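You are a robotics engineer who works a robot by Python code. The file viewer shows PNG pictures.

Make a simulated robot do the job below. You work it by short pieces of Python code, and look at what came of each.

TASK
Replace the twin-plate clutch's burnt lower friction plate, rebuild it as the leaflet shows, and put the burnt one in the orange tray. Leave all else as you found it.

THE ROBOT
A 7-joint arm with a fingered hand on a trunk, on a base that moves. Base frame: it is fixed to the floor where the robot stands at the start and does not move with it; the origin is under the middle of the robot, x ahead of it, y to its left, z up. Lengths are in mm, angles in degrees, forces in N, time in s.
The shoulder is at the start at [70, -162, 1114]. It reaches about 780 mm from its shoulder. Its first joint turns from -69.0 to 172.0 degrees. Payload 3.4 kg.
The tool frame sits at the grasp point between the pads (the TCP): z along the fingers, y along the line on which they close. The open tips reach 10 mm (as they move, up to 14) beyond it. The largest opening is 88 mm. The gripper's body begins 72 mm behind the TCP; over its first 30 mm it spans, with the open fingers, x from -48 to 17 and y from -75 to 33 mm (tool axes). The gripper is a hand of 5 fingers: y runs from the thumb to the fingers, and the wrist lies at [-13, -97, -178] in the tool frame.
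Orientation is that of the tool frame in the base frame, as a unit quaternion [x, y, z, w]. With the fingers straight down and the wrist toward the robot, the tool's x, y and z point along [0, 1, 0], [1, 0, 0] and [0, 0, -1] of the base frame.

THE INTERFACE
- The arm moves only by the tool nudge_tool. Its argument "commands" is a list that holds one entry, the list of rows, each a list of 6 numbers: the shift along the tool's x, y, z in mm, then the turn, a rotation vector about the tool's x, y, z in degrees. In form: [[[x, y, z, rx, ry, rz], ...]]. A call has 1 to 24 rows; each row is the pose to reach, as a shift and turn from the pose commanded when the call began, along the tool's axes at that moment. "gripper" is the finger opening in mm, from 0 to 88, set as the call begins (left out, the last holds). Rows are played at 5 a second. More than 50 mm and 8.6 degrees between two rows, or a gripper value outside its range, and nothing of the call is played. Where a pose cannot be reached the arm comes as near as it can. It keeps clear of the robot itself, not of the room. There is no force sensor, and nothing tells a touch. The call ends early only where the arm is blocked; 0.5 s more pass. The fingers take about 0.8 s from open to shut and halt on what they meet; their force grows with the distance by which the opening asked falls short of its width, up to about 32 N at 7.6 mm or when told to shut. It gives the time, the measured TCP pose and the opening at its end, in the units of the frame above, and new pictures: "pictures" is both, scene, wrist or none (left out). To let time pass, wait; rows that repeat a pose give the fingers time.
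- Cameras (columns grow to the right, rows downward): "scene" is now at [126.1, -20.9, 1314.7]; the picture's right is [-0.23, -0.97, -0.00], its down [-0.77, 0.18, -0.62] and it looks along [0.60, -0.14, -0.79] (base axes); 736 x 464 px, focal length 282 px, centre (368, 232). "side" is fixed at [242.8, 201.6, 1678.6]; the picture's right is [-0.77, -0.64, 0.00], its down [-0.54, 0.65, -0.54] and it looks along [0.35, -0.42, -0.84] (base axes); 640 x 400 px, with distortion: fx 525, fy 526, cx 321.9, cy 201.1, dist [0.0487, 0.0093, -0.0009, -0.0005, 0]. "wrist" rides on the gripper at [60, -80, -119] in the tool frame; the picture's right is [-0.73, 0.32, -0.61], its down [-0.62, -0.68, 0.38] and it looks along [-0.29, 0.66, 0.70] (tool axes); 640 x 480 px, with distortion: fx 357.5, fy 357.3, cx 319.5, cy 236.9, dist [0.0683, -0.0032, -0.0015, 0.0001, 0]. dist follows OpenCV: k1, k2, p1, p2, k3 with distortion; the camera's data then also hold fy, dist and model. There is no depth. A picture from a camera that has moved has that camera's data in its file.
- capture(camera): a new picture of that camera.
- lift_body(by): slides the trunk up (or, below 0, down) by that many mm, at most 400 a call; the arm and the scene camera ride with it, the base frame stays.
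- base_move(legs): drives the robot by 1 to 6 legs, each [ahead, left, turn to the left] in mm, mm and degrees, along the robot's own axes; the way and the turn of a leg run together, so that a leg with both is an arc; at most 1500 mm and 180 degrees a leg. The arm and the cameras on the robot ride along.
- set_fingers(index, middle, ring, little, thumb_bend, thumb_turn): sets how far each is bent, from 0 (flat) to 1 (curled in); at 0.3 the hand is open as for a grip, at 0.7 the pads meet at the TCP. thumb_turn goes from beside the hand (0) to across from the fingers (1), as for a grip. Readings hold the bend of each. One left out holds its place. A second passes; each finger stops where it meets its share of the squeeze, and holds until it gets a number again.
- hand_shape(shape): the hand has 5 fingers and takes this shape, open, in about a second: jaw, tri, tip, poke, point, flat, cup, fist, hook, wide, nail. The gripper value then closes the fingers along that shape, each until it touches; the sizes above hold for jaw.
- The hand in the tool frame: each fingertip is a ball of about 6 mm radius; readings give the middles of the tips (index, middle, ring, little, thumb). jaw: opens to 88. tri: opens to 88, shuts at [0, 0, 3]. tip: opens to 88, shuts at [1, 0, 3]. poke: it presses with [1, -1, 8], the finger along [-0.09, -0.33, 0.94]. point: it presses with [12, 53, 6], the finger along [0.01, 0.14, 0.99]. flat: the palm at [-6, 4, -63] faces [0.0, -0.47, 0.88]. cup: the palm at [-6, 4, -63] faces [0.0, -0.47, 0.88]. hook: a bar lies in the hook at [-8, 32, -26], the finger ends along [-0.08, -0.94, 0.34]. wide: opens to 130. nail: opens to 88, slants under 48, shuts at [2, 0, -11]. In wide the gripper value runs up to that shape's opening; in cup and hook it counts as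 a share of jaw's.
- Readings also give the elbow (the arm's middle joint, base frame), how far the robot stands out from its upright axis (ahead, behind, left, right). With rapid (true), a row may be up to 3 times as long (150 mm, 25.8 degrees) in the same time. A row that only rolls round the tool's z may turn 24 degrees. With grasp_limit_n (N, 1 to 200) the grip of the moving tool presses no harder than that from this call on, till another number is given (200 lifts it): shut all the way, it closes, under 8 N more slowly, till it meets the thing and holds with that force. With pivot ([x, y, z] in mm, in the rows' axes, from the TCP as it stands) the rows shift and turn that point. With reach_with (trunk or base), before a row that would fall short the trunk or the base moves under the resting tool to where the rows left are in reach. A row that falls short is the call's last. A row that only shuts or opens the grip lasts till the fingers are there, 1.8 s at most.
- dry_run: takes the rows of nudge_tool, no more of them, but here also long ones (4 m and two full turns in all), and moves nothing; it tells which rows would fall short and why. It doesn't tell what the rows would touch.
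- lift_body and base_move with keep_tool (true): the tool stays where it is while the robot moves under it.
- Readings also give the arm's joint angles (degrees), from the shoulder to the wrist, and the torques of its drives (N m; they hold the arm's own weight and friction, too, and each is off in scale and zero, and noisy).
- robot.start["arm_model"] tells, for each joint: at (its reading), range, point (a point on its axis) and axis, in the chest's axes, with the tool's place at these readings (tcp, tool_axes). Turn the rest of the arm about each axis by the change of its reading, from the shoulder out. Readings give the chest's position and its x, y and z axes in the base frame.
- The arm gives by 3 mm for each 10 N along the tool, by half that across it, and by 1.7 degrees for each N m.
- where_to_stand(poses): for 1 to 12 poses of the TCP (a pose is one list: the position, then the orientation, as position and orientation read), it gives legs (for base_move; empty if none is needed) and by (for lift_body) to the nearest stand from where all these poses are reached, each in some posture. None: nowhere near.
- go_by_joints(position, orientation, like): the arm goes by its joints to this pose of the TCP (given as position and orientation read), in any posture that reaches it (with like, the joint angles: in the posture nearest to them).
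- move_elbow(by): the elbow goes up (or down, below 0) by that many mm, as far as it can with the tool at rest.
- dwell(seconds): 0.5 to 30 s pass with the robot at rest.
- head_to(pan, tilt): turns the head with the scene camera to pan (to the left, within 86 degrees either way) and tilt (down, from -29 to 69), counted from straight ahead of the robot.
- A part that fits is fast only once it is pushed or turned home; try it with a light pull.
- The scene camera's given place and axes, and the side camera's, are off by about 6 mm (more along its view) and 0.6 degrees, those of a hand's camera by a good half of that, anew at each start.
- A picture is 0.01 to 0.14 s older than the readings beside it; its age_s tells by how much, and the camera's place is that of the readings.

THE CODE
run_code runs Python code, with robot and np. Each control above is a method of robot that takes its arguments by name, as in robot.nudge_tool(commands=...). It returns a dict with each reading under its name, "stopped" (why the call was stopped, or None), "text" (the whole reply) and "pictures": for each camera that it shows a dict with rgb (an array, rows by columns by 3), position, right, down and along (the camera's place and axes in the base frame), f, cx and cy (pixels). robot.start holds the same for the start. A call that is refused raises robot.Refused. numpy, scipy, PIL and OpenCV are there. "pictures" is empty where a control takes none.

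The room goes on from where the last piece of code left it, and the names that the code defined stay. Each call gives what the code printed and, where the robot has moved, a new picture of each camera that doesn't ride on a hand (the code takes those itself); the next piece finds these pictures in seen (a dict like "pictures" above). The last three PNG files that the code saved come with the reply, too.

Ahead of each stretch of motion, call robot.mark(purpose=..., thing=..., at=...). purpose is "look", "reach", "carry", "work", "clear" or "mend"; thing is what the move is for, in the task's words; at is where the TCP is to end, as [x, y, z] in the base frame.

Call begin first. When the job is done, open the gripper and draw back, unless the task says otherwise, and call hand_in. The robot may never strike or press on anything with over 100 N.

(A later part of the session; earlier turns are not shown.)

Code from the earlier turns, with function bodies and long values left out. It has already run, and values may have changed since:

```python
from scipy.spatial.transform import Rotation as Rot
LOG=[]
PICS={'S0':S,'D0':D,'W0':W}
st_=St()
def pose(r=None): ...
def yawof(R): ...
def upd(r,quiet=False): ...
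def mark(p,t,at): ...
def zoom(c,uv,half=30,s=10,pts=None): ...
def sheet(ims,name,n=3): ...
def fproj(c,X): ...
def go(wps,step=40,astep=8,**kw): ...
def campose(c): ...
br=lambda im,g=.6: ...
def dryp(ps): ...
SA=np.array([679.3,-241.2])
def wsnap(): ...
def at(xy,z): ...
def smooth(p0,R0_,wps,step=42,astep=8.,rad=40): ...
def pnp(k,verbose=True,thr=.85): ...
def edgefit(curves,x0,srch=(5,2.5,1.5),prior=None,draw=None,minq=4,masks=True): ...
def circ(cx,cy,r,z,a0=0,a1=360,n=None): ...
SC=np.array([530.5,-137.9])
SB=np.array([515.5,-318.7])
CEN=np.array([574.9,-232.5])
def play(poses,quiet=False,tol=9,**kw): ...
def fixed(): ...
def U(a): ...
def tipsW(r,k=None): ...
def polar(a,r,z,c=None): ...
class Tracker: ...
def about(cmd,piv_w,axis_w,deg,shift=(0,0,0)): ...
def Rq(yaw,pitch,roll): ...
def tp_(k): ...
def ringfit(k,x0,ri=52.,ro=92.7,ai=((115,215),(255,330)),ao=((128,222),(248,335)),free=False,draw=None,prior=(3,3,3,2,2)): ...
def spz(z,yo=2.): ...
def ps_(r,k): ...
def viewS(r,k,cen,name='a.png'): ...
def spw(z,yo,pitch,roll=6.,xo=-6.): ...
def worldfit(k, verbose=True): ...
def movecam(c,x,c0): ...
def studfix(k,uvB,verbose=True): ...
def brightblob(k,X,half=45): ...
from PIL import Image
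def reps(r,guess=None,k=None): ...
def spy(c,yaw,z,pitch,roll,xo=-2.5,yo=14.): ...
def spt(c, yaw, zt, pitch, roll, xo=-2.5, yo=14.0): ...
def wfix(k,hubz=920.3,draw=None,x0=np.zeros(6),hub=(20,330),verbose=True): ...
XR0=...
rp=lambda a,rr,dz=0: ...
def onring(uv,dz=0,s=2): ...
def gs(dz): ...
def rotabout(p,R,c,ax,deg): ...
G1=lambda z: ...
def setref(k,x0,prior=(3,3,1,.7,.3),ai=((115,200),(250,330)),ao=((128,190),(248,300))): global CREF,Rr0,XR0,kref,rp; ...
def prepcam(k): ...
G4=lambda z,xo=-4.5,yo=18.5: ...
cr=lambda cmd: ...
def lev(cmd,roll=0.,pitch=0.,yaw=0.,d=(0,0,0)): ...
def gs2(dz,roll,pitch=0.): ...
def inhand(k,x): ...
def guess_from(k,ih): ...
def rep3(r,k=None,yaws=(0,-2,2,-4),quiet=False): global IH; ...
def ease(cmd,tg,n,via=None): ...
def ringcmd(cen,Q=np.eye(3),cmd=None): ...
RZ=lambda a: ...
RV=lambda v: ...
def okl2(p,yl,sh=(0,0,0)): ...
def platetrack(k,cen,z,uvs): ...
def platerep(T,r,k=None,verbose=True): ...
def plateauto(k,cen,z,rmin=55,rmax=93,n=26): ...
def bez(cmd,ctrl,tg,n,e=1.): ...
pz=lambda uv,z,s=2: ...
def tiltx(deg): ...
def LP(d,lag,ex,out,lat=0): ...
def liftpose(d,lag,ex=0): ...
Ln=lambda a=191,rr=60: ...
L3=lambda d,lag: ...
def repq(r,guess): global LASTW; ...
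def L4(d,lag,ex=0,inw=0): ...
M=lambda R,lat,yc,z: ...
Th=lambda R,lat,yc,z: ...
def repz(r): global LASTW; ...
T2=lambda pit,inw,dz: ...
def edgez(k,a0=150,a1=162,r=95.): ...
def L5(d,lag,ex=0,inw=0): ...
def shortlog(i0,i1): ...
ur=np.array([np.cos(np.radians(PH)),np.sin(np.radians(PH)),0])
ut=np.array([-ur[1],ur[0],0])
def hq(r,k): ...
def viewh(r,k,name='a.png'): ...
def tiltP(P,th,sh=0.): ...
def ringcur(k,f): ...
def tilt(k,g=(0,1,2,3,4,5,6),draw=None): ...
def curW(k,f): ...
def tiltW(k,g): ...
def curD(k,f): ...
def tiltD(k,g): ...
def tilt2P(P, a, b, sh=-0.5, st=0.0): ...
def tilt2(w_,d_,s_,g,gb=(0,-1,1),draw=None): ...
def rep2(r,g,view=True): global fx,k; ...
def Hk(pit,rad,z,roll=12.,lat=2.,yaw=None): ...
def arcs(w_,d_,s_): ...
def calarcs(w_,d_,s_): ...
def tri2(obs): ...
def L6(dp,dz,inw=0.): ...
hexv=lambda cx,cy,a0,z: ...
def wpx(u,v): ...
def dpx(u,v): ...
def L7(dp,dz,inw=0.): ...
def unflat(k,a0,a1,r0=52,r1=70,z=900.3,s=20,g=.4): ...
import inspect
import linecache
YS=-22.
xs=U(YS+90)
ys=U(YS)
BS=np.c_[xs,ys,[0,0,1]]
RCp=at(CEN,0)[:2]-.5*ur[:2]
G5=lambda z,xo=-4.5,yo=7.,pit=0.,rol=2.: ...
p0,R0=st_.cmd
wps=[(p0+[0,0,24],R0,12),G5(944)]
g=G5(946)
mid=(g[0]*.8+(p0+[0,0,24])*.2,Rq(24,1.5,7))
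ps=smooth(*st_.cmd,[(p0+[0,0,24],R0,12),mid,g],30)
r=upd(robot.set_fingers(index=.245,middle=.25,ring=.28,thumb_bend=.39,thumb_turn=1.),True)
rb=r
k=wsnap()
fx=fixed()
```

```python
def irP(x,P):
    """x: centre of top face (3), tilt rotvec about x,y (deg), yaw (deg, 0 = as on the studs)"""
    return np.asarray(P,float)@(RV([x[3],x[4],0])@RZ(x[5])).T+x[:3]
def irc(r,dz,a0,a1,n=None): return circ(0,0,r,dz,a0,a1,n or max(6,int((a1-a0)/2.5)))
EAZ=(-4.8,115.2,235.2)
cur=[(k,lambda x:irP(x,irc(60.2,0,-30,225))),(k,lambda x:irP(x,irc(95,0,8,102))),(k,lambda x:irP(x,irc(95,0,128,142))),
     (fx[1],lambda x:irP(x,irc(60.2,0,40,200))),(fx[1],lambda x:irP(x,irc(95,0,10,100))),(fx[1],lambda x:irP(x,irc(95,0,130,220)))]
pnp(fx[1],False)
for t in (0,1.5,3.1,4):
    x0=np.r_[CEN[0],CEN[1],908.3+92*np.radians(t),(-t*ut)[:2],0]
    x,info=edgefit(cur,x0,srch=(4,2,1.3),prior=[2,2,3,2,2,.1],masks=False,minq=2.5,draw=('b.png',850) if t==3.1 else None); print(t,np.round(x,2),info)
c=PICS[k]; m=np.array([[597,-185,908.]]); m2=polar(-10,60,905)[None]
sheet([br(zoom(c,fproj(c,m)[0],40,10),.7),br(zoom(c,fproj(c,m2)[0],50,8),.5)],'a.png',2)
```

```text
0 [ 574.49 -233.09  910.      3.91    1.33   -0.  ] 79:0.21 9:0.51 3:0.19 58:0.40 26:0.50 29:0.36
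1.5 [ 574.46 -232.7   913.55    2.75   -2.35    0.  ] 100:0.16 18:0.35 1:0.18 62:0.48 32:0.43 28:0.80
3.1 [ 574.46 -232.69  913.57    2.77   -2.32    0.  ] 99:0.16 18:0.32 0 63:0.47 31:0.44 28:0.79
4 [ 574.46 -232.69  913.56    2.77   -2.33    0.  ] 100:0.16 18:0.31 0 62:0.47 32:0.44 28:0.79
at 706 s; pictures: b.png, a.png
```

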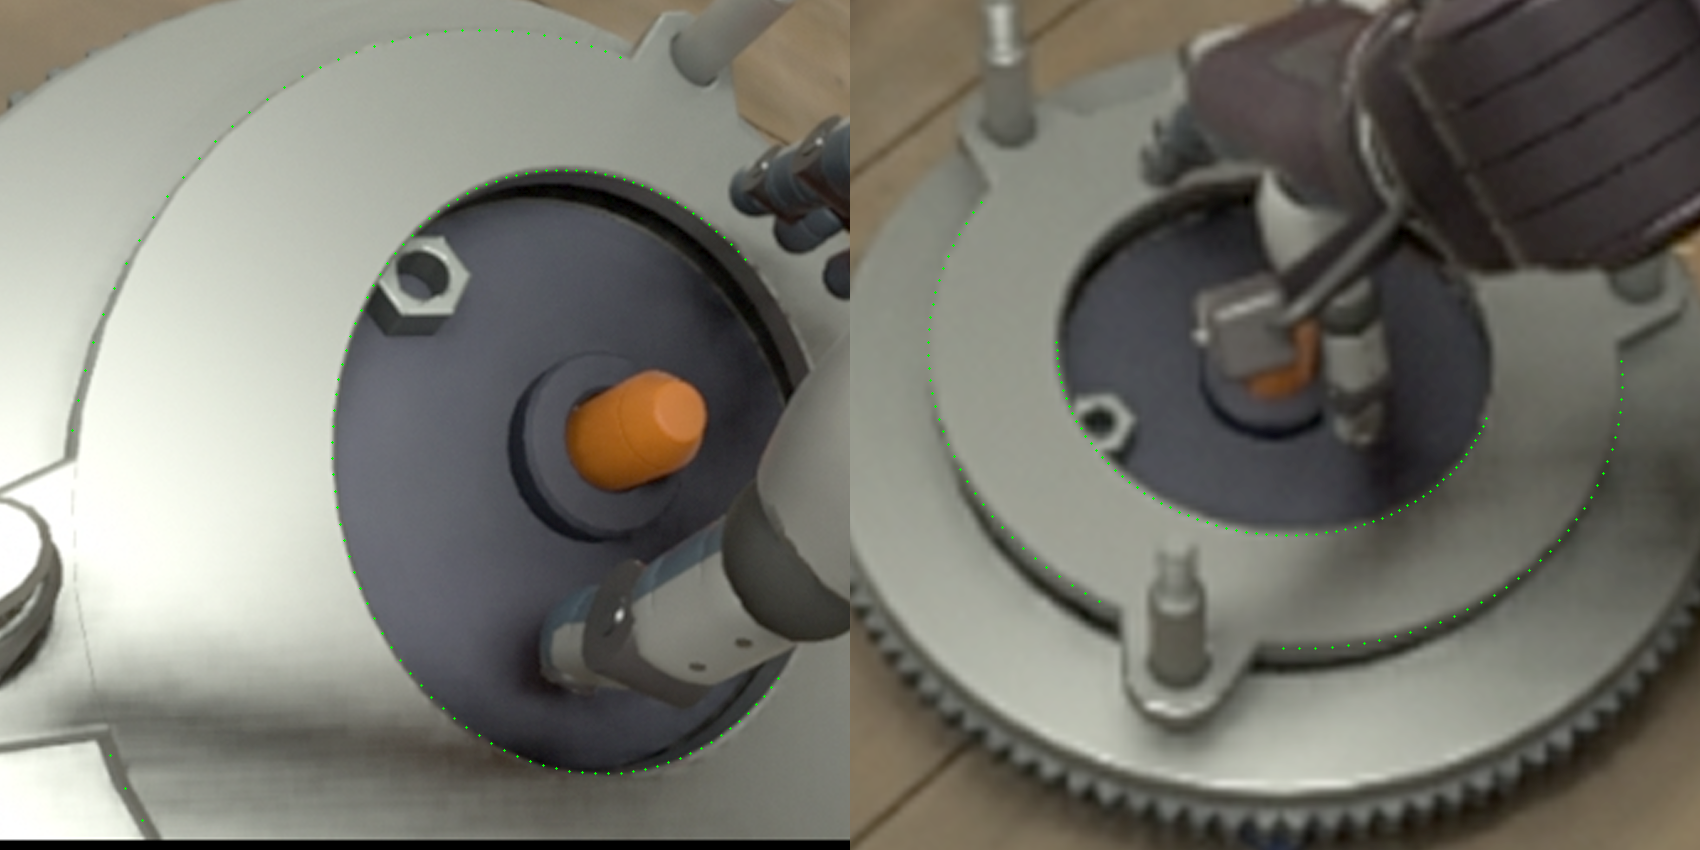

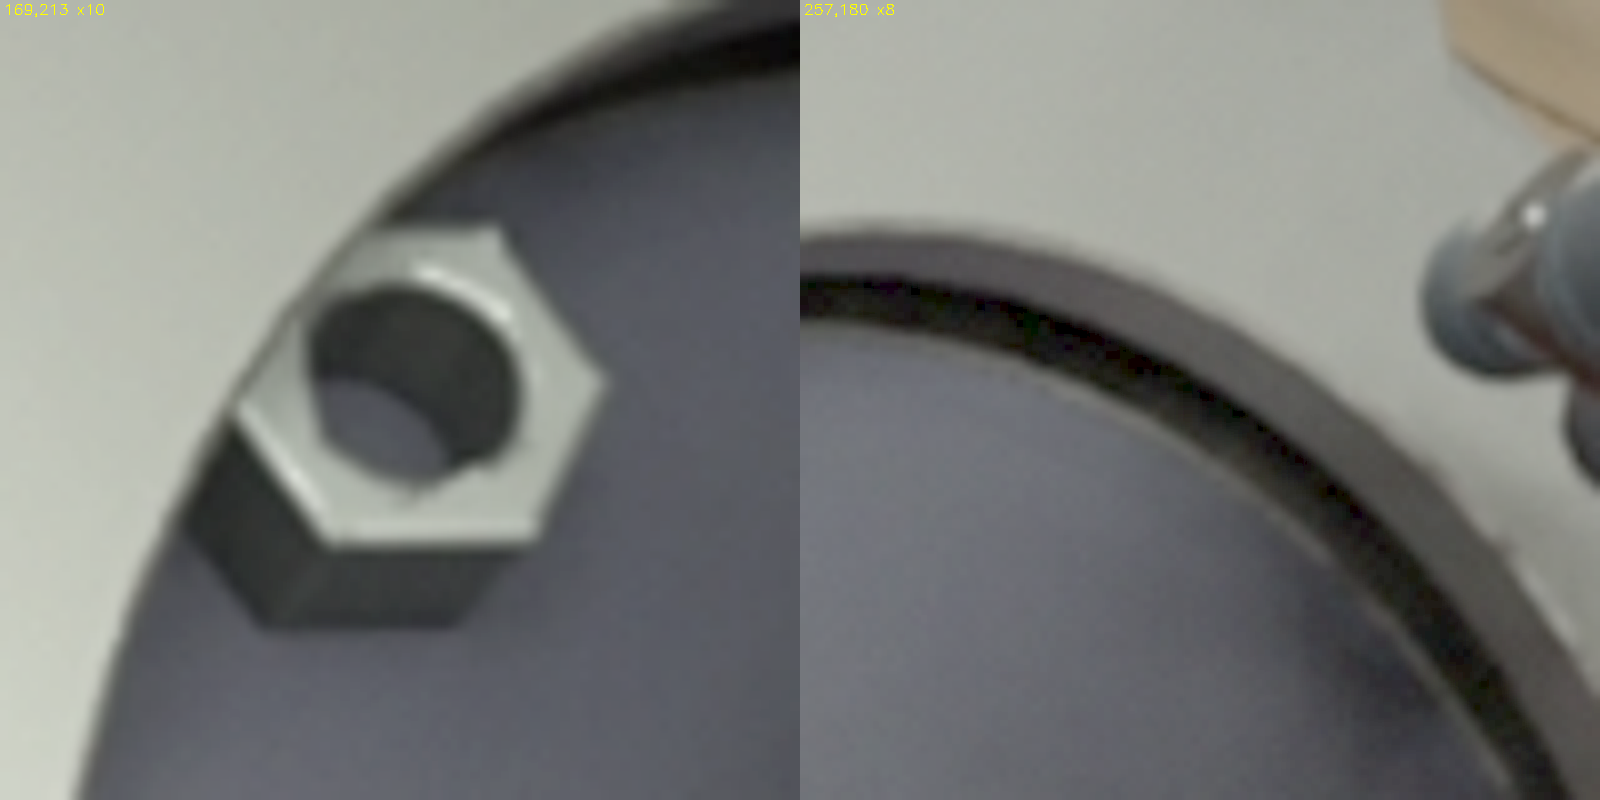

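```python
XI0=np.array([574.46,-232.7,913.55,2.75,-1.9,0]); RCp=XI0[:2].copy()
r=play(ease(st_.cmd,G5(905.3,xo=-4.2,yo=7.5),9),quiet=True,tol=12)
k=wsnap(); pnp(k); ps_(r,k)
Image.fromarray(br(PICS[k]['rgb'],.8)).resize((1280,960),Image.LANCZOS).save('b.png')
```

```text
W368 n 24 med 0.36 sg [0.5  0.51 0.64] tcp [ 568.37 -224.14  907.6 ] -cmd [-0.38  0.64  2.3 ] rot [0.31 0.12 0.17]
W368 lag [-1.5  1.4 -2.3] F [-2.2  0.8 -4.3] | i,m,r,t x [ 10.3  -3.6 -17.3   5.6] y [ 45.9  48.2  43.6 -49.9] z [907.8 904.5 907.7 905.5] t 707.8
    tips [[4.4, 54.8, -0.2], [-9.5, 57.0, 2.5], [-23.1, 52.4, -1.2], [0.0, -41.0, 2.3]] [0.25, 0.25, 0.28, 0.01, 0.33, 0.98]
at 708 s; pictures: scene, side, b.png
```

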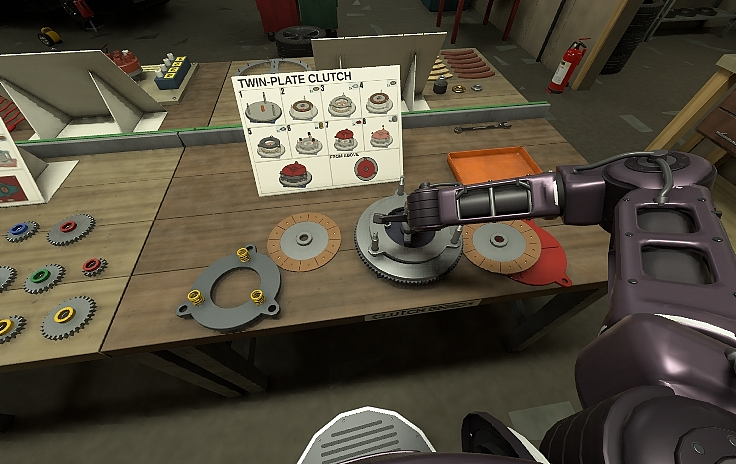

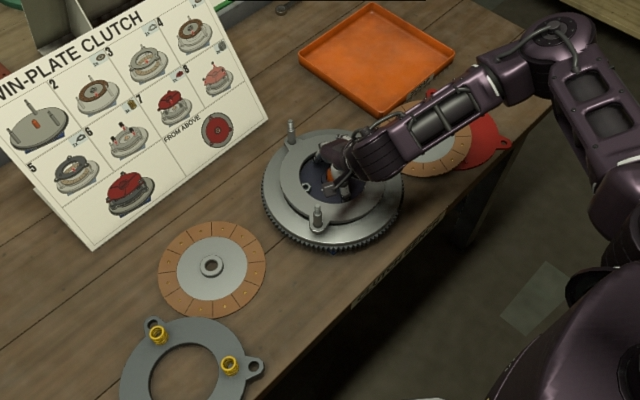

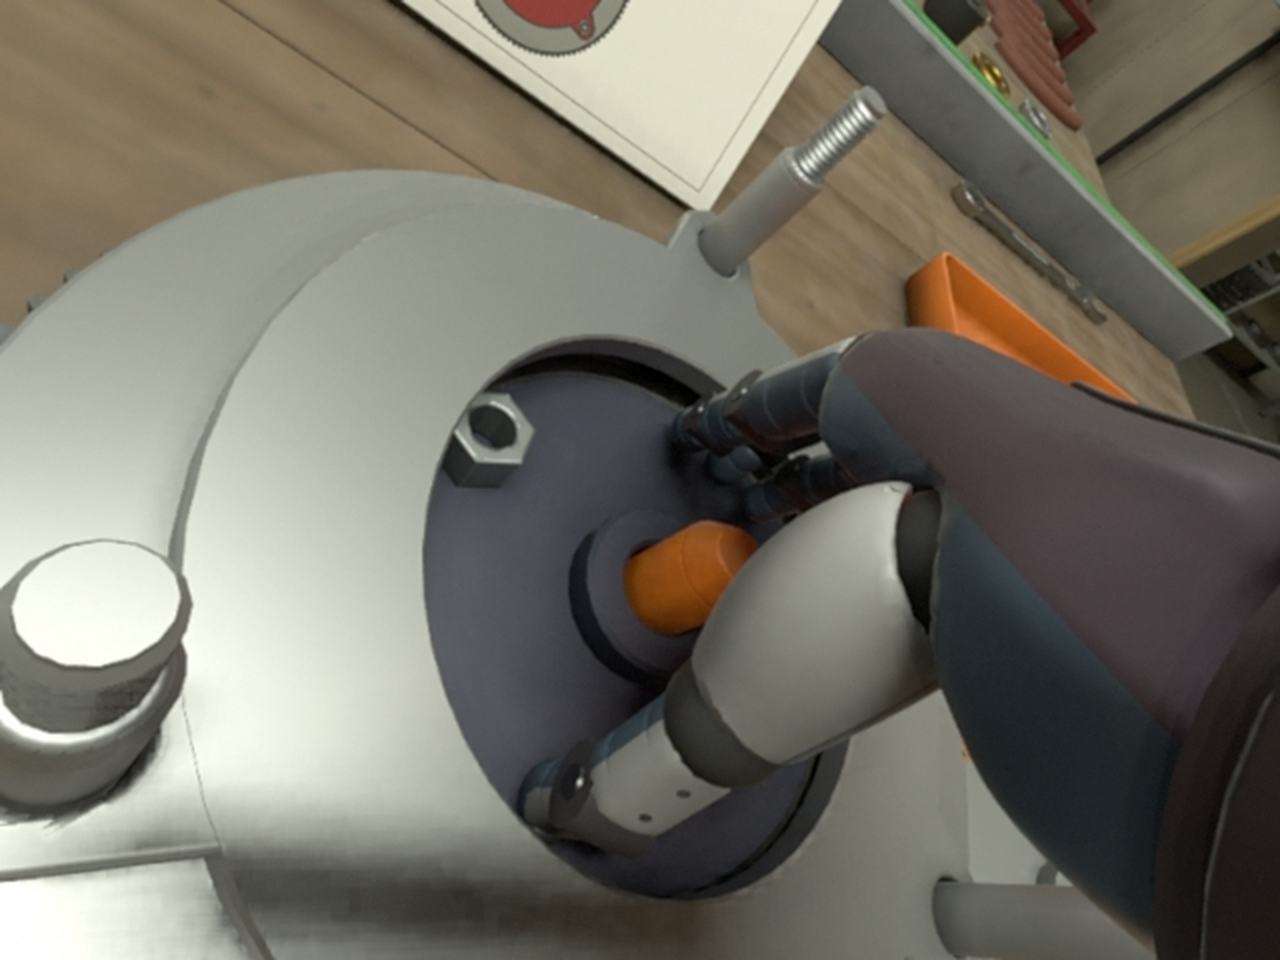

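```python
mark('work','intermediate ring',st_.cmd[0])
r=upd(robot.set_fingers(index=.2,middle=.21,ring=.24,thumb_bend=.37,thumb_turn=1.),True)
k=wsnap(); pnp(k); ps_(r,k)
def irfit(k,x0,srch=(4,2,1.3),draw=None,arcs_=((60.2,0,0,235),(95,0,8,102),(60.2,-8,-5,40)),prior=(2,2,3,2,2,.1)):
    cur=[(k,lambda x,a=a:irP(x,irc(*a))) for a in arcs_]
    x,info=edgefit(cur,x0,srch=srch,prior=list(prior),masks=False,minq=2.5,draw=draw); return x,info
def irrep(r,k,x):
    T=tipsW(r,k); Q=RV([x[3],x[4],0]); Tl=(T-x[:3])@Q; n=Q[:,2]
    print('    ring',np.round(x,2),'+x high %.1f fingers high %.1f'%(-np.degrees(n@xs),-np.degrees(n@ys)),'| above bottom',np.round(Tl[[0,1,2,4],2]+8,1),'rho',np.round(np.hypot(Tl[:,0],Tl[:,1])[[0,1,2,4]],1),'az',np.round(np.degrees(np.arctan2(Tl[:,1],Tl[:,0]))[[0,1,2,4]],1))
AR=((60.2,0,0,145),(60.2,0,165,235),(95,0,8,102),(60.2,-8,0,40))
x,info=irfit(k,XI0,arcs_=AR,draw=('b.png',1100)); print(info); irrep(r,k,x)
```

```text
W369 n 19 med 0.27 sg [0.48 0.49 0.65] tcp [ 567.68 -224.54  907.58] -cmd [-1.06  0.24  2.28] rot [0.37 0.44 0.27]
W369 lag [-0.9  1.8 -2.3] F [ 1.2 -2.2 -3.4] | i,m,r,t x [ 11.6  -3.9 -18.2   4.5] y [ 51.4  51.7  48.4 -51.9] z [910.2 905.3 908.4 906.1] t 709.0
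    tips [[6.4, 60.8, -3.0], [-9.3, 61.0, 1.3], [-23.4, 57.6, -2.3], [-0.4, -42.6, 1.9]] [0.2, 0.22, 0.24, 0.01, 0.33, 1.0]
54:0.23 28:0.22 17:0.36 16:0.20
    ring [ 574.14 -232.51  913.92    2.68   -2.98   -0.  ] +x high 3.6 fingers high 1.8 | above bottom [ 2.  -1.9  2.1  1.5] rho [52.9 52.  52.  51.9] az [ -9.7 -27.  -43.  153.6]
at 709 s; pictures: scene, side, b.png
```

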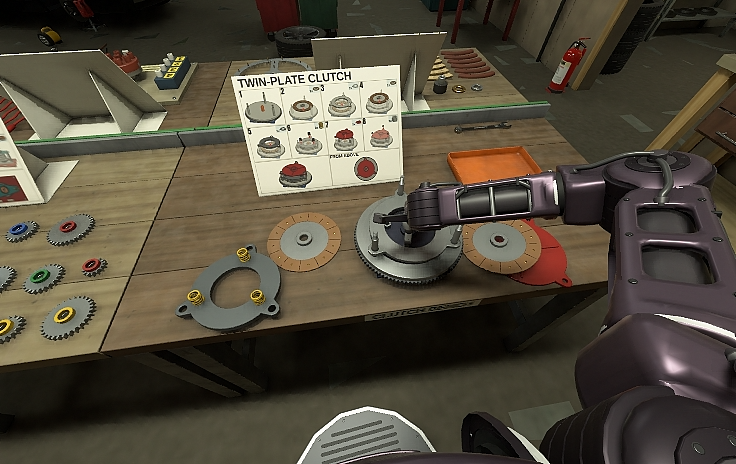

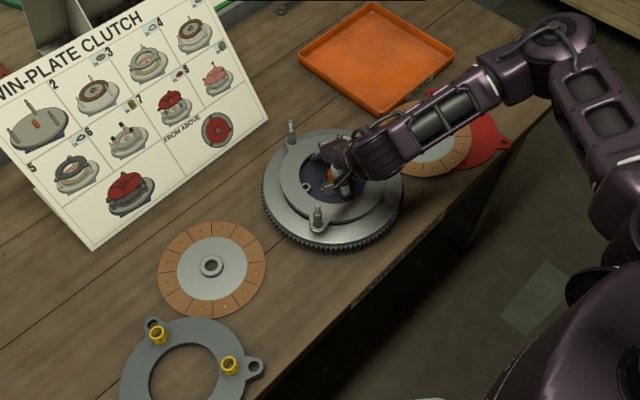

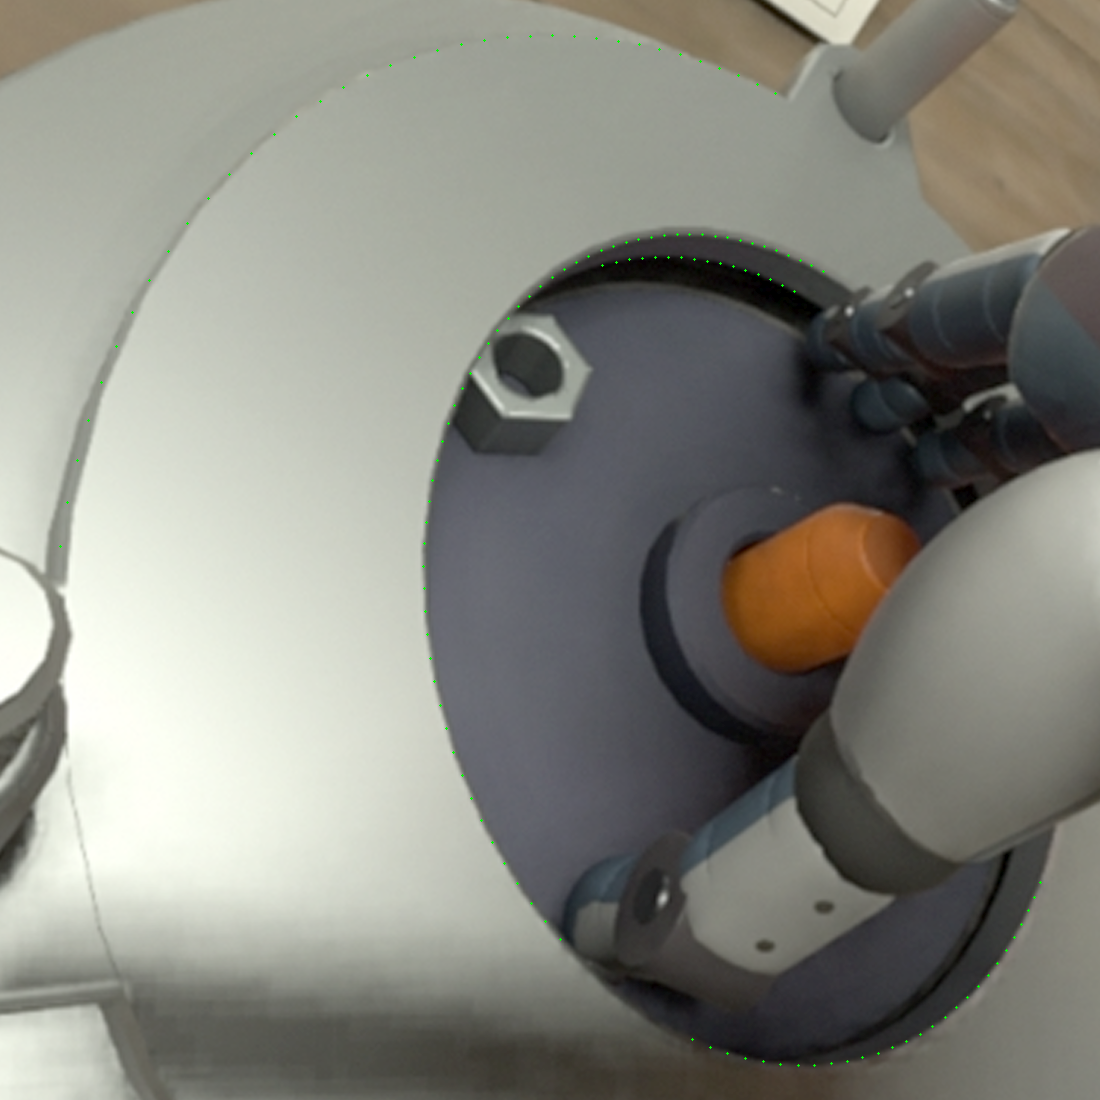

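```python
Tm=st_.cmd[0]+st_.cmd[1]@np.array([-9.3,61,1.3])
tg=about(st_.cmd,Tm,xs,-1.0,np.array([0,0,-.3]))
dz=(tg[0]+tg[1]@np.array([0,-42.6,2]))[2]-(st_.cmd[0]+st_.cmd[1]@np.array([0,-42.6,2]))[2]
if dz>0: tg=about(st_.cmd,Tm,xs,1.0,np.array([0,0,-.3]))
print('thumb dz',(tg[0]+tg[1]@np.array([0,-42.6,2]))[2]-(st_.cmd[0]+st_.cmd[1]@np.array([0,-42.6,2]))[2])
r=play([tg],quiet=True,tol=12,grasp_limit_n=200); k=wsnap(); pnp(k,False); ps_(r,k)
r=upd(robot.set_fingers(index=0.,middle=0.,ring=0.,thumb_bend=0.,thumb_turn=1.),True)
k=wsnap(); pnp(k); ps_(r,k)
x,info=irfit(k,XI0,arcs_=AR,draw=('b.png',1100)); print(info); irrep(r,k,x); irrep(r,k,XI0)
```

```text
thumb dz -2.1080121913281573
W370 lag [-0.3  0.9 -3.8] F [ 0.2 -1.  -5.5] | i,m,r,t x [ 11.1  -4.  -18.7   8.9] y [ 52.3  52.6  49.3 -50.9] z [911.1 907.8 909.1 906.6] t 709.8
    tips [[6.4, 60.8, -3.0], [-8.8, 61.0, -0.4], [-23.4, 57.6, -2.3], [4.8, -42.4, 1.2]] [0.2, 0.23, 0.24, 0.01, 0.34, 1.0]
W371 n 11 med 0.25 sg [0.55 0.55 0.67] tcp [ 565.26 -223.96  907.34] -cmd [-3.47  0.82  3.41] rot [0.75 1.66 1.02]
W371 lag [-0.6  4.3 -3.4] F [ 1.2  1.2 -7. ] | i,m,r,t x [ 15.   -4.4 -20.6  12.6] y [ 51.8  55.4  49.8 -53.1] z [911.1 906.9 908.9 905. ] t 711.1
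    tips [[9.4, 63.7, -4.3], [-10.2, 67.0, -0.9], [-26.2, 61.1, -3.4], [8.6, -41.1, 3.2]] [0.17, 0.19, 0.2, 0.01, 0.33, 0.93]
55:0.22 27:0.18 16:0.30 16:0.15
    ring [ 575.55 -233.18  914.17    2.45   -3.21   -0.  ] +x high 3.5 fingers high 2.1 | above bottom [ 2.2 -0.9  2.2  0. ] rho [52.6 54.1 52.7 55.9] az [ -5.7 -27.1 -45.3 145.4]
    ring [ 574.46 -232.7   913.55    2.75   -1.9     0.  ] +x high 3.3 fingers high 0.7 | above bottom [ 4.   0.9  3.9 -0.6] rho [53.8 55.5 53.9 54.5] az [ -6.  -26.9 -44.7 145.1]
at 711 s; pictures: scene, side, b.png
```

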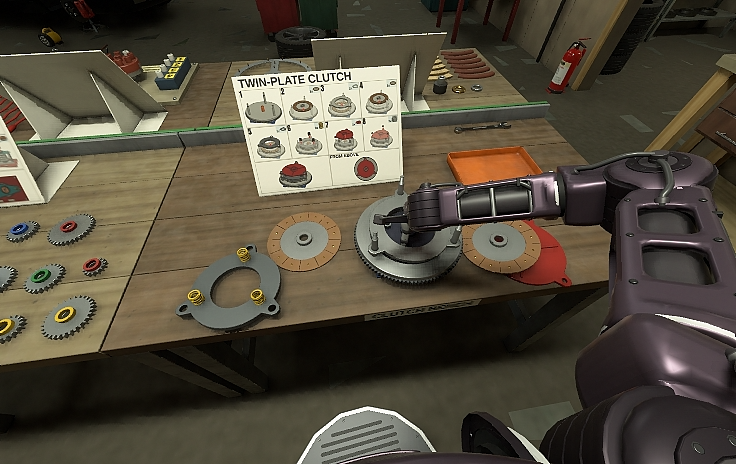

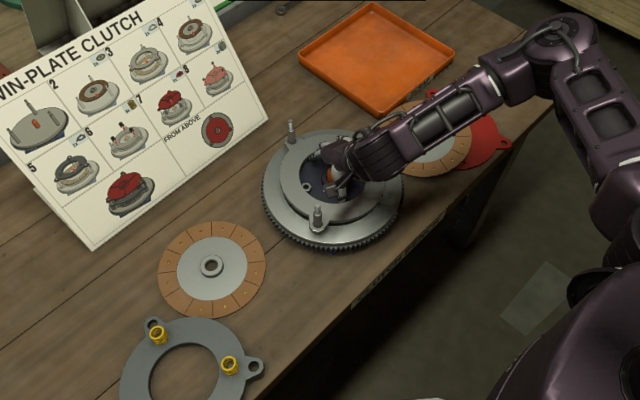

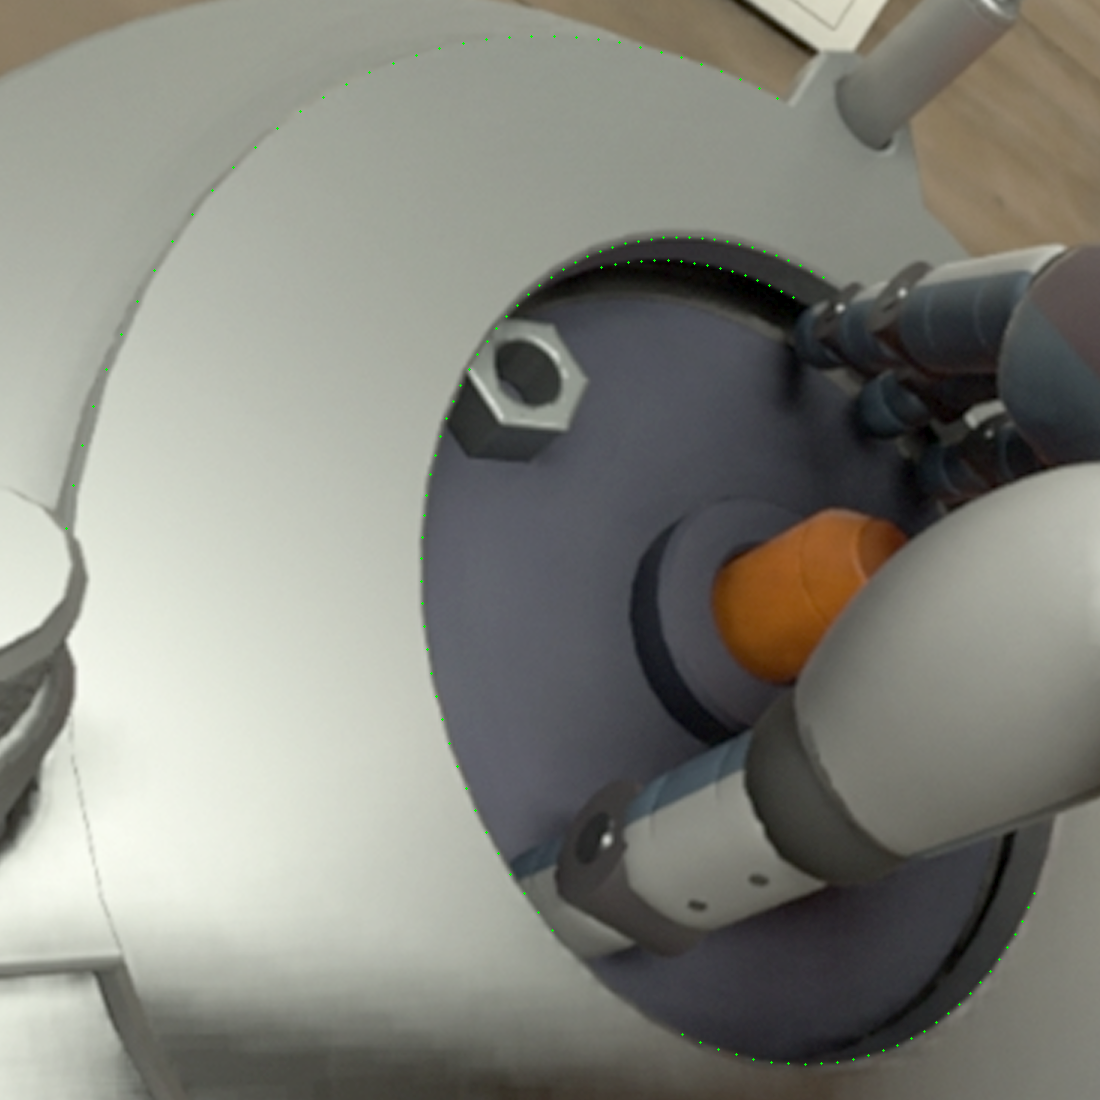

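```python
def lagr(r):
    p,R=pose(r); return np.round((st_.cmd[0]-p)@BS,1),np.round(np.degrees(Rot.from_matrix(R@st_.cmd[1].T).as_rotvec())@BS,2)
print('lag by readings',lagr(r),'ref',np.round((G5(946)[0]-pose(rb)[0])@BS,1))
def inh(k,x):
    p,R=campose(PICS[k]); return R.T@(x[:3]-p),R.T@RV([x[3],x[4],0])@RZ(x[5])
def gh(k,ih):
    p,R=campose(PICS[k]); W=R@ih[1]; n=W[:,2]; ax=np.cross([0,0,1],n); rv=np.degrees(ax/np.linalg.norm(ax)*np.arcsin(np.linalg.norm(ax))); Z=RV(rv).T@W
    return np.r_[p+R@ih[0],rv[:2],np.degrees(np.arctan2(Z[1,0],Z[0,0]))]
XG0=x.copy(); kG0=k; IHI=inh(k,x); print(IHI[0])
cr=lambda cmd:cmd[0]+cmd[1]@np.array([-1,12,-1.])
tg=lev(st_.cmd,d=(0,-.5,11))
mark('carry','intermediate ring',at(tg[0],1000))
r=go([tg],step=2.2,astep=1.2,quiet=True,tol=18)
k=wsnap(); pnp(k); ps_(r,k); print(lagr(r))
for g in (gh(k,IHI),XG0):
    x,info=irfit(k,g,arcs_=AR,draw=('b.png',1100) if g is not XG0 else None); print(info); irrep(r,k,x); print(inh(k,x)[0])
```

```text
lag by readings (array([ 0.7,  3.5, -2.8]), array([1.89, 0.12, 1.08])) ref [ 0.3 -0.7 -0.1]
[-4.67 12.81 -7.18]
W372 n 25 med 0.36 sg [0.49 0.5  0.65] tcp [ 563.04 -224.98  907.67] -cmd [-5.22 -0.4  -7.27] rot [0.56 1.52 0.35]
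W372 lag [1.2 5.5 7.3] F [0.8 2.9 9.4] | i,m,r,t x [ 15.   -4.  -21.5  14.7] y [ 51.2  52.7  47.6 -53.3] z [914.4 907.6 910.2 905. ] t 712.8
    tips [[11.9, 64.6, -7.0], [-7.2, 66.1, -0.9], [-24.7, 60.9, -4.0], [12.0, -39.7, 3.5]] [0.18, 0.18, 0.21, 0.01, 0.35, 0.86]
(array([3. , 3.2, 8.1]), array([ 1.62, -0.06,  0.41]))
42:0.33 17:0.17 17:0.40 15:0.29
    ring [ 574.65 -232.88  914.22    2.45   -4.25   -0.67] +x high 3.9 fingers high 3.0 | above bottom [ 4.5 -1.1  2.9  0.6] rho [53.  52.2 51.9 55.8] az [ -5.6 -26.8 -46.8 143.2]
[-2.82 13.63 -6.81]
54:0.25 26:0.18 21:0.24 16:0.32
    ring [ 574.58 -232.59  914.51    2.53   -4.01   -0.  ] +x high 3.8 fingers high 2.8 | above bottom [ 4.4 -1.1  2.9  0.1] rho [53.1 52.4 52.2 55.5] az [ -5.9 -27.1 -47.  143.4]
[-2.57 13.46 -7.08]
at 713 s; pictures: scene, side, b.png
```

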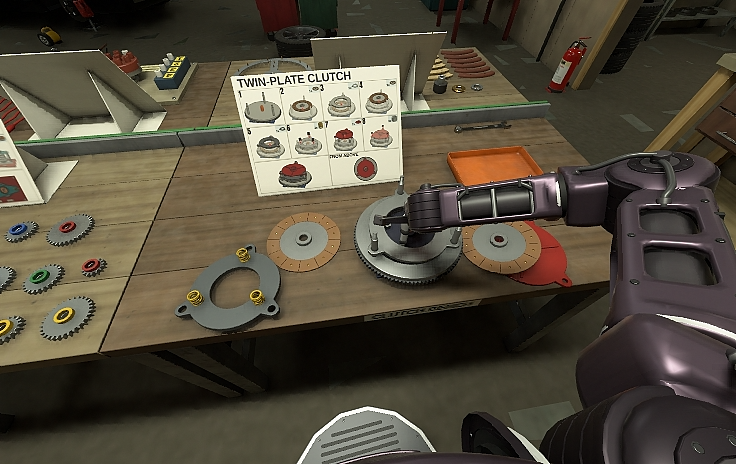

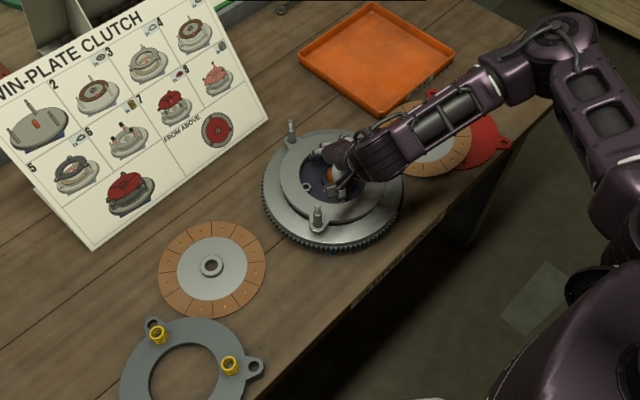

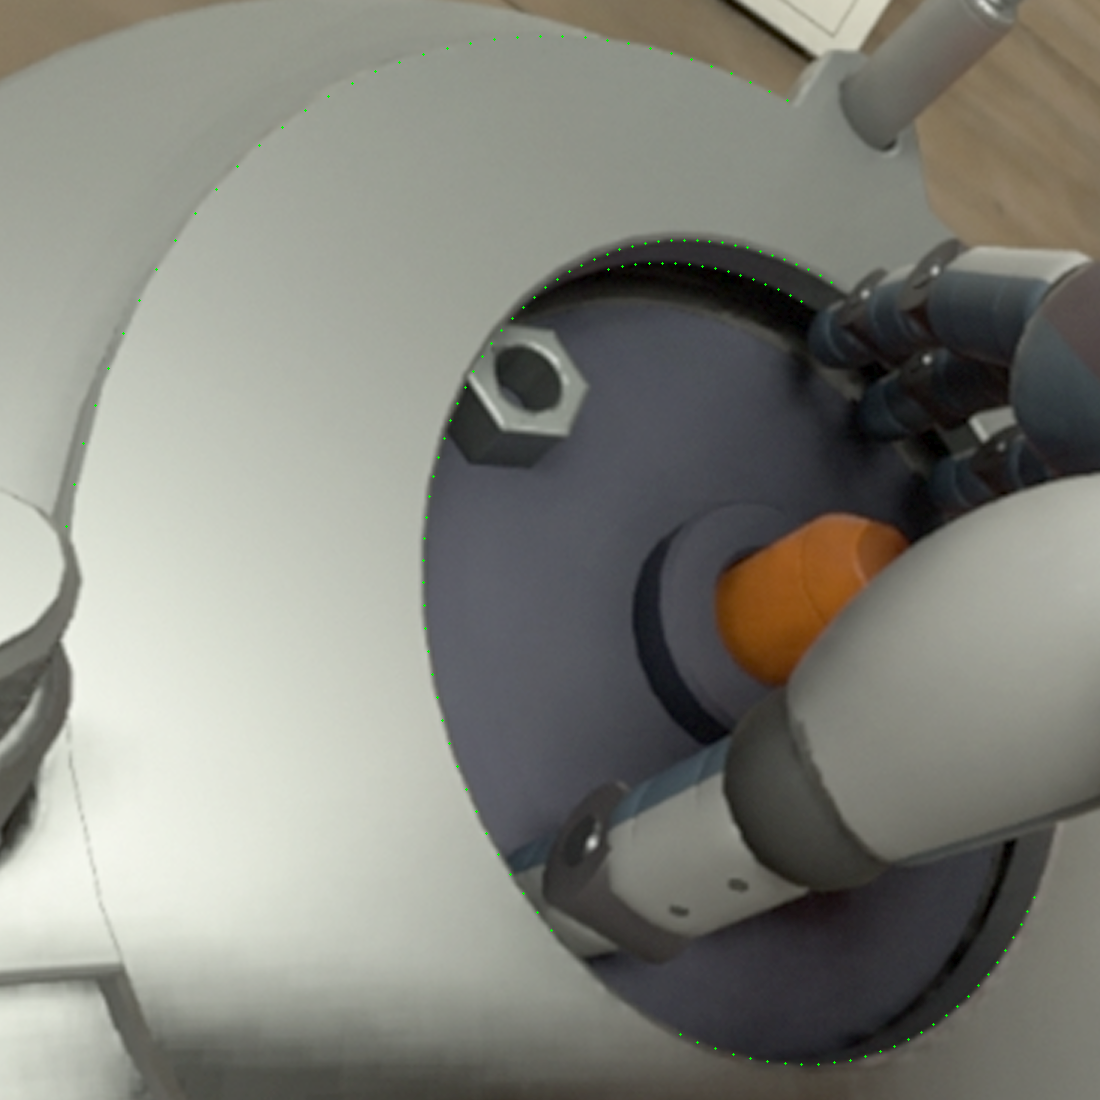

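```python
IHI=inh(k,x); XL=x.copy()
def irstep(r,roll=0,draw='b.png',extra=()):
    global k,XL,IHI
    k=wsnap(); pnp(k); ps_(r,k); print('    lag by readings',*lagr(r)); best=None
    g0=gh(k,IHI); g0[5]=0
    for g in [g0,XL,(g0+XL)/2]+[g0+np.r_[0,0,e[0],(e[1]*ys-e[2]*xs)[:2],0] for e in ((0,1.5,0),(0,-1.5,0),(-2,2,0),(0,0,1.5),(0,0,-1.5))+tuple(extra)]:
        x,info=irfit(k,g,arcs_=AR); sc=sum(int(t.split(':')[0])*np.exp(-float(t.split(':')[1])/.5) for t in info.split() if ':' in t)
        if best is None or sc>best[0]: best=(sc,x,info)
    x=best[1]; print('   ',best[2]); irrep(r,k,x); IHI=inh(k,x); XL=x.copy(); print('    centre in tool',np.round(IHI[0],1),'normal in tool',np.round(np.degrees(IHI[1][:2,2]),1))
    irfit(k,x,srch=(1.3,),arcs_=AR,draw=(draw,1100),prior=[.01]*6)
tg=lev(st_.cmd,roll=-2.2,pitch=-.5,d=(-2.5,-2,8))
r=go([tg],step=2.,astep=1.,quiet=True,tol=18); irstep(r)
```

```text
W373 n 24 med 0.36 sg [0.49 0.52 0.65] tcp [ 561.85 -225.48  914.57] -cmd [-3.6   0.71 -8.43] rot [0.45 1.09 0.35]
W373 lag [-0.4  4.4  8.4] F [ 0.3  0.4 14.4] | i,m,r,t x [ 12.1  -5.1 -20.3  14.8] y [ 52.1  53.2  47.6 -53.7] z [921.6 914.3 917.8 911.1] t 714.3
    tips [[9.7, 66.5, -7.9], [-7.5, 67.6, -0.5], [-22.7, 61.8, -3.9], [13.1, -39.2, 3.9]] [0.17, 0.17, 0.2, 0.01, 0.35, 0.84]
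    lag by readings [1.7 2.6 8.4] [ 1.2  -0.02  0.46]
    53:0.32 27:0.24 23:0.27 16:0.20
    ring [ 574.21 -232.21  921.45    3.37   -5.27   -0.  ] +x high 5.1 fingers high 3.6 | above bottom [ 3.8 -2.   3.2 -0.2] rho [53.6 53.5 52.2 55.6] az [ -9.6 -28.7 -45.8 143.9]
    centre in tool [-1.7 13.9 -7. ] normal in tool [-5.3 -4.3]
at 714 s; pictures: scene, side, b.png
```

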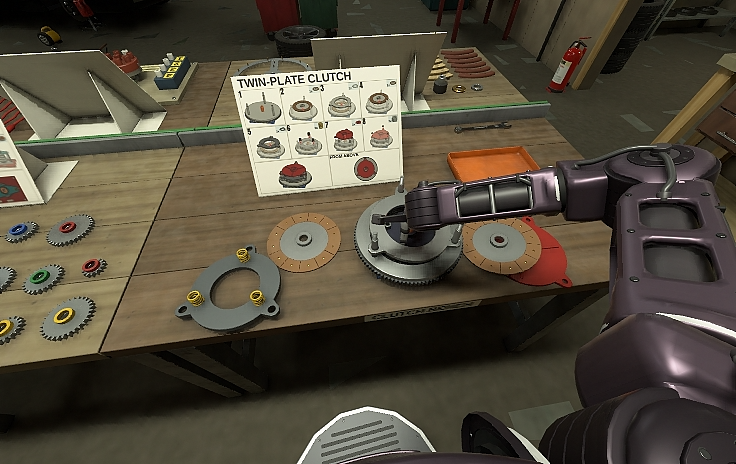

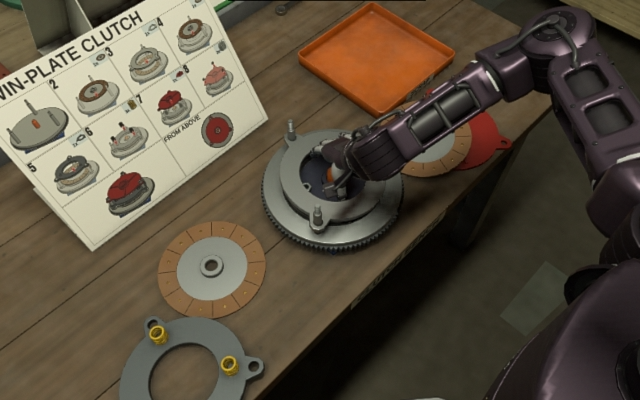

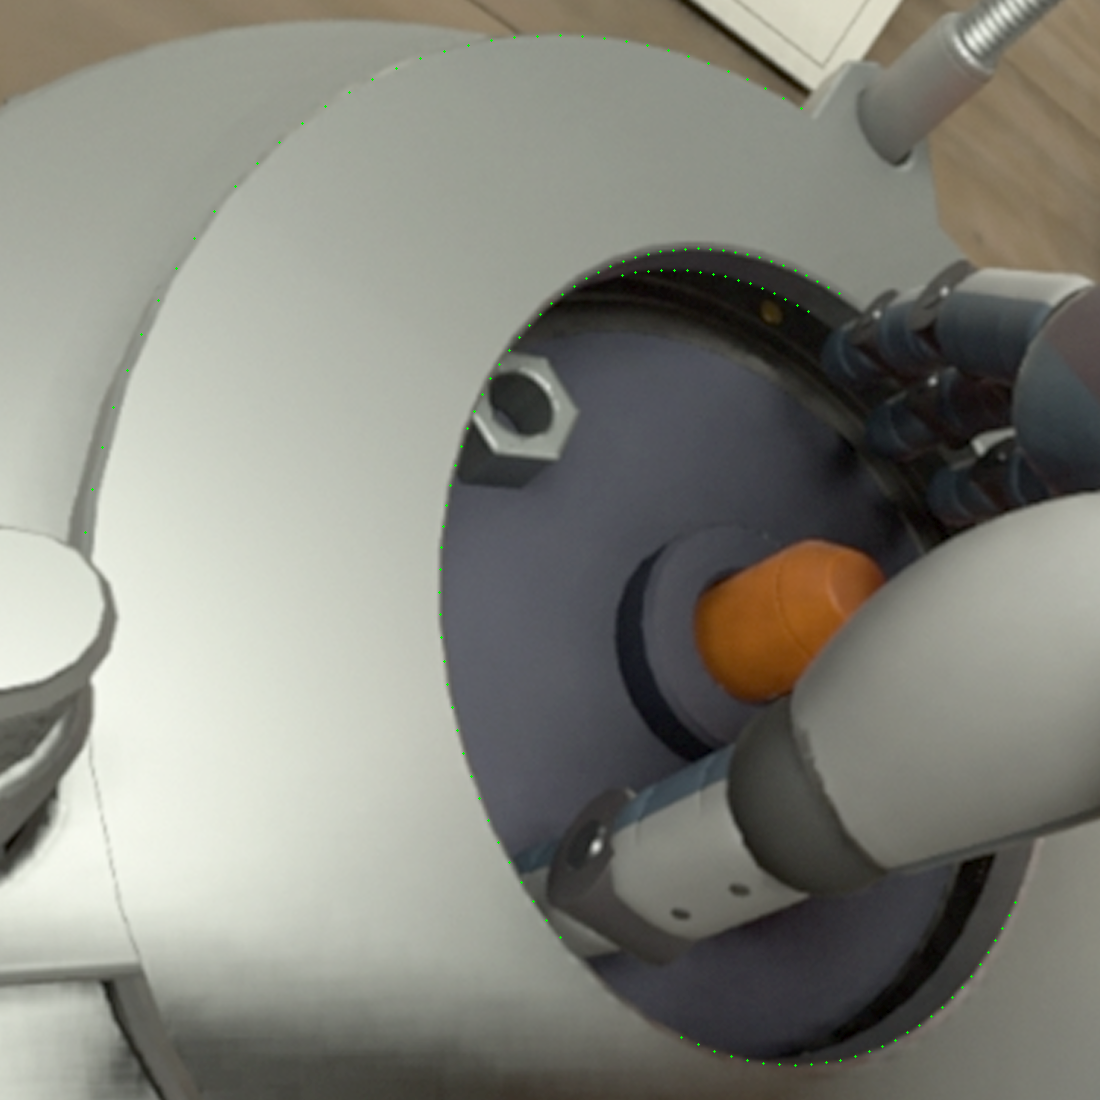

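```python
cr=lambda cmd:cmd[0]+cmd[1]@np.array([-2,15,4.])
tg=lev(st_.cmd,roll=-3.5,pitch=-1.7,d=(-.5,-1.,4))
r=go([tg],step=2.,astep=1.,quiet=True,tol=18); irstep(r)
```

```text
W374 n 28 med 0.31 sg [0.46 0.48 0.62] tcp [ 560.03 -227.06  920.46] -cmd [-4.5  -0.96 -6.85] rot [0.36 1.26 0.49]
W374 lag [1.5 4.6 6.9] F [ 1.7  2.6 11.1] | i,m,r,t x [ 11.1  -6.6 -21.3  13.6] y [ 52.6  54.2  48.5 -53.8] z [925.9 920.  924.3 917.9] t 715.6
    tips [[10.1, 67.9, -9.1], [-7.1, 69.6, -2.1], [-22.0, 63.6, -5.2], [14.3, -38.0, 3.3]] [0.15, 0.16, 0.19, 0.01, 0.34, 0.85]
    lag by readings [2.1 3.9 7. ] [ 1.19 -0.22  0.63]
    53:0.27 27:0.19 22:0.28 15:0.25
    ring [ 573.61 -233.09  927.07    3.33   -4.51   -0.01] +x high 4.8 fingers high 2.9 | above bottom [ 3.1 -1.3  4.4  0.4] rho [54.3 54.9 53.3 55.2] az [ -9.7 -28.9 -45.  143.8]
    centre in tool [-1.1 14.5 -7.2] normal in tool [-8.5 -5.5]
at 716 s; pictures: scene, side, b.png
```

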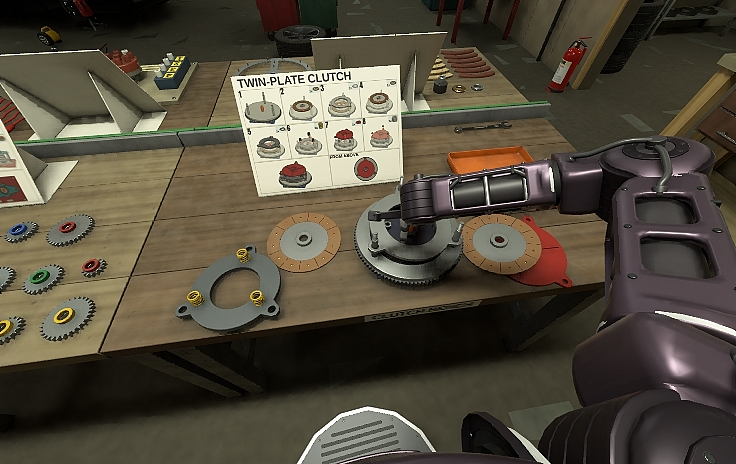

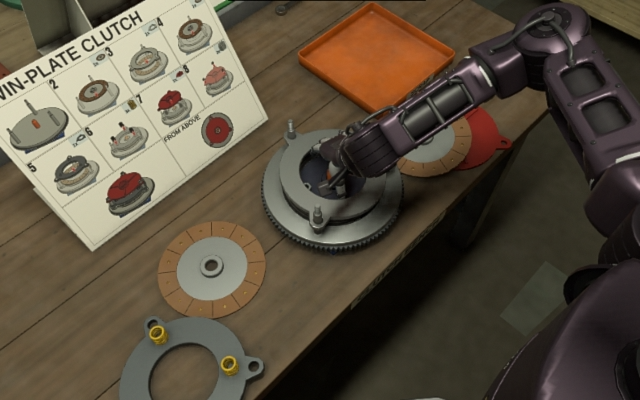

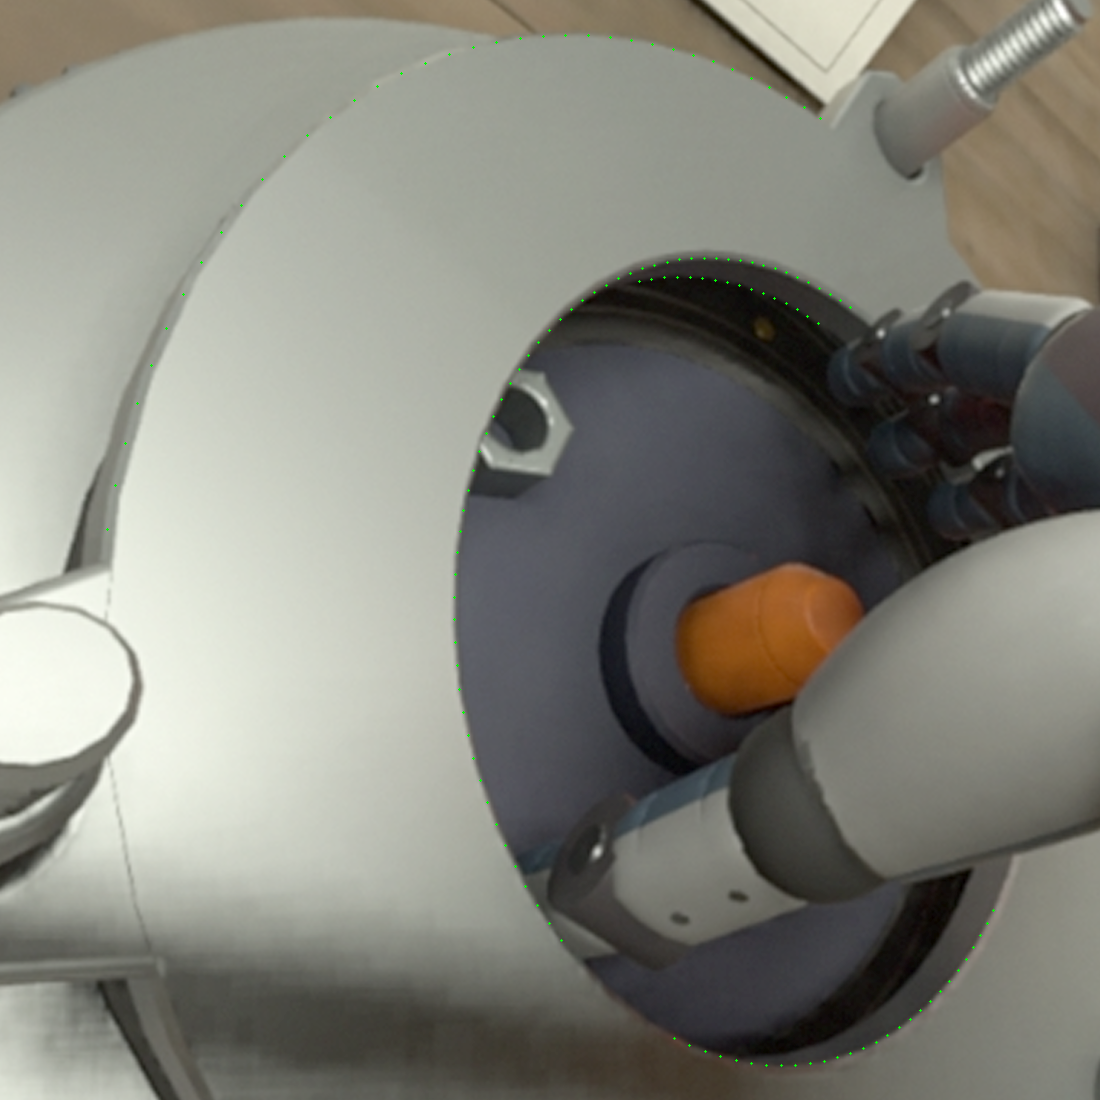

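```python
fx=fixed(); pnp(fx[1],False)
c=PICS[k]; d=PICS[fx[1]]; s_=PICS[fx[0]]
E=[irP(XL,polar(a,105,0)[None]-at(CEN,0))[0] for a in EAZ]; print(np.round(E,1))
t=[br(zoom(c,fproj(c,E[0][None])[0]+[12,-12],40,7),.9),br(zoom(c,fproj(c,E[2][None])[0].clip(40,440),40,7),.8),br(zoom(d,fproj(d,E[1][None])[0],20,14),.8),br(zoom(d,fproj(d,E[0][None])[0],20,14),.8),br(zoom(s_,fproj(s_,E[1][None])[0],20,14),.8),br(zoom(s_,fproj(s_,E[2][None])[0],20,14),.8)]
sheet(t,'a.png',3)
Image.fromarray(br(c['rgb'],.8)).resize((1280,960),Image.LANCZOS).save('b.png')
for kk in ('W367','W371','W374'):
    cc=PICS[kk]; print(kk,fproj(cc,np.array([[597,-185,911.3]])))
sheet([br(zoom(PICS[kk],fproj(PICS[kk],np.array([[597,-185,908.]]))[0],35,8),.7) for kk in ('W367','W371','W374')],'c.png',3)
```

```text
[[ 677.9 -242.2  934.8]
 [ 528.8 -138.2  929.1]
 [ 514.1 -319.1  917.3]]
W367 [[211.62 250.99]]
W371 [[252.16 207.99]]
W374 [[238.73 201.93]]
at 716 s; pictures: a.png, b.png, c.png
```

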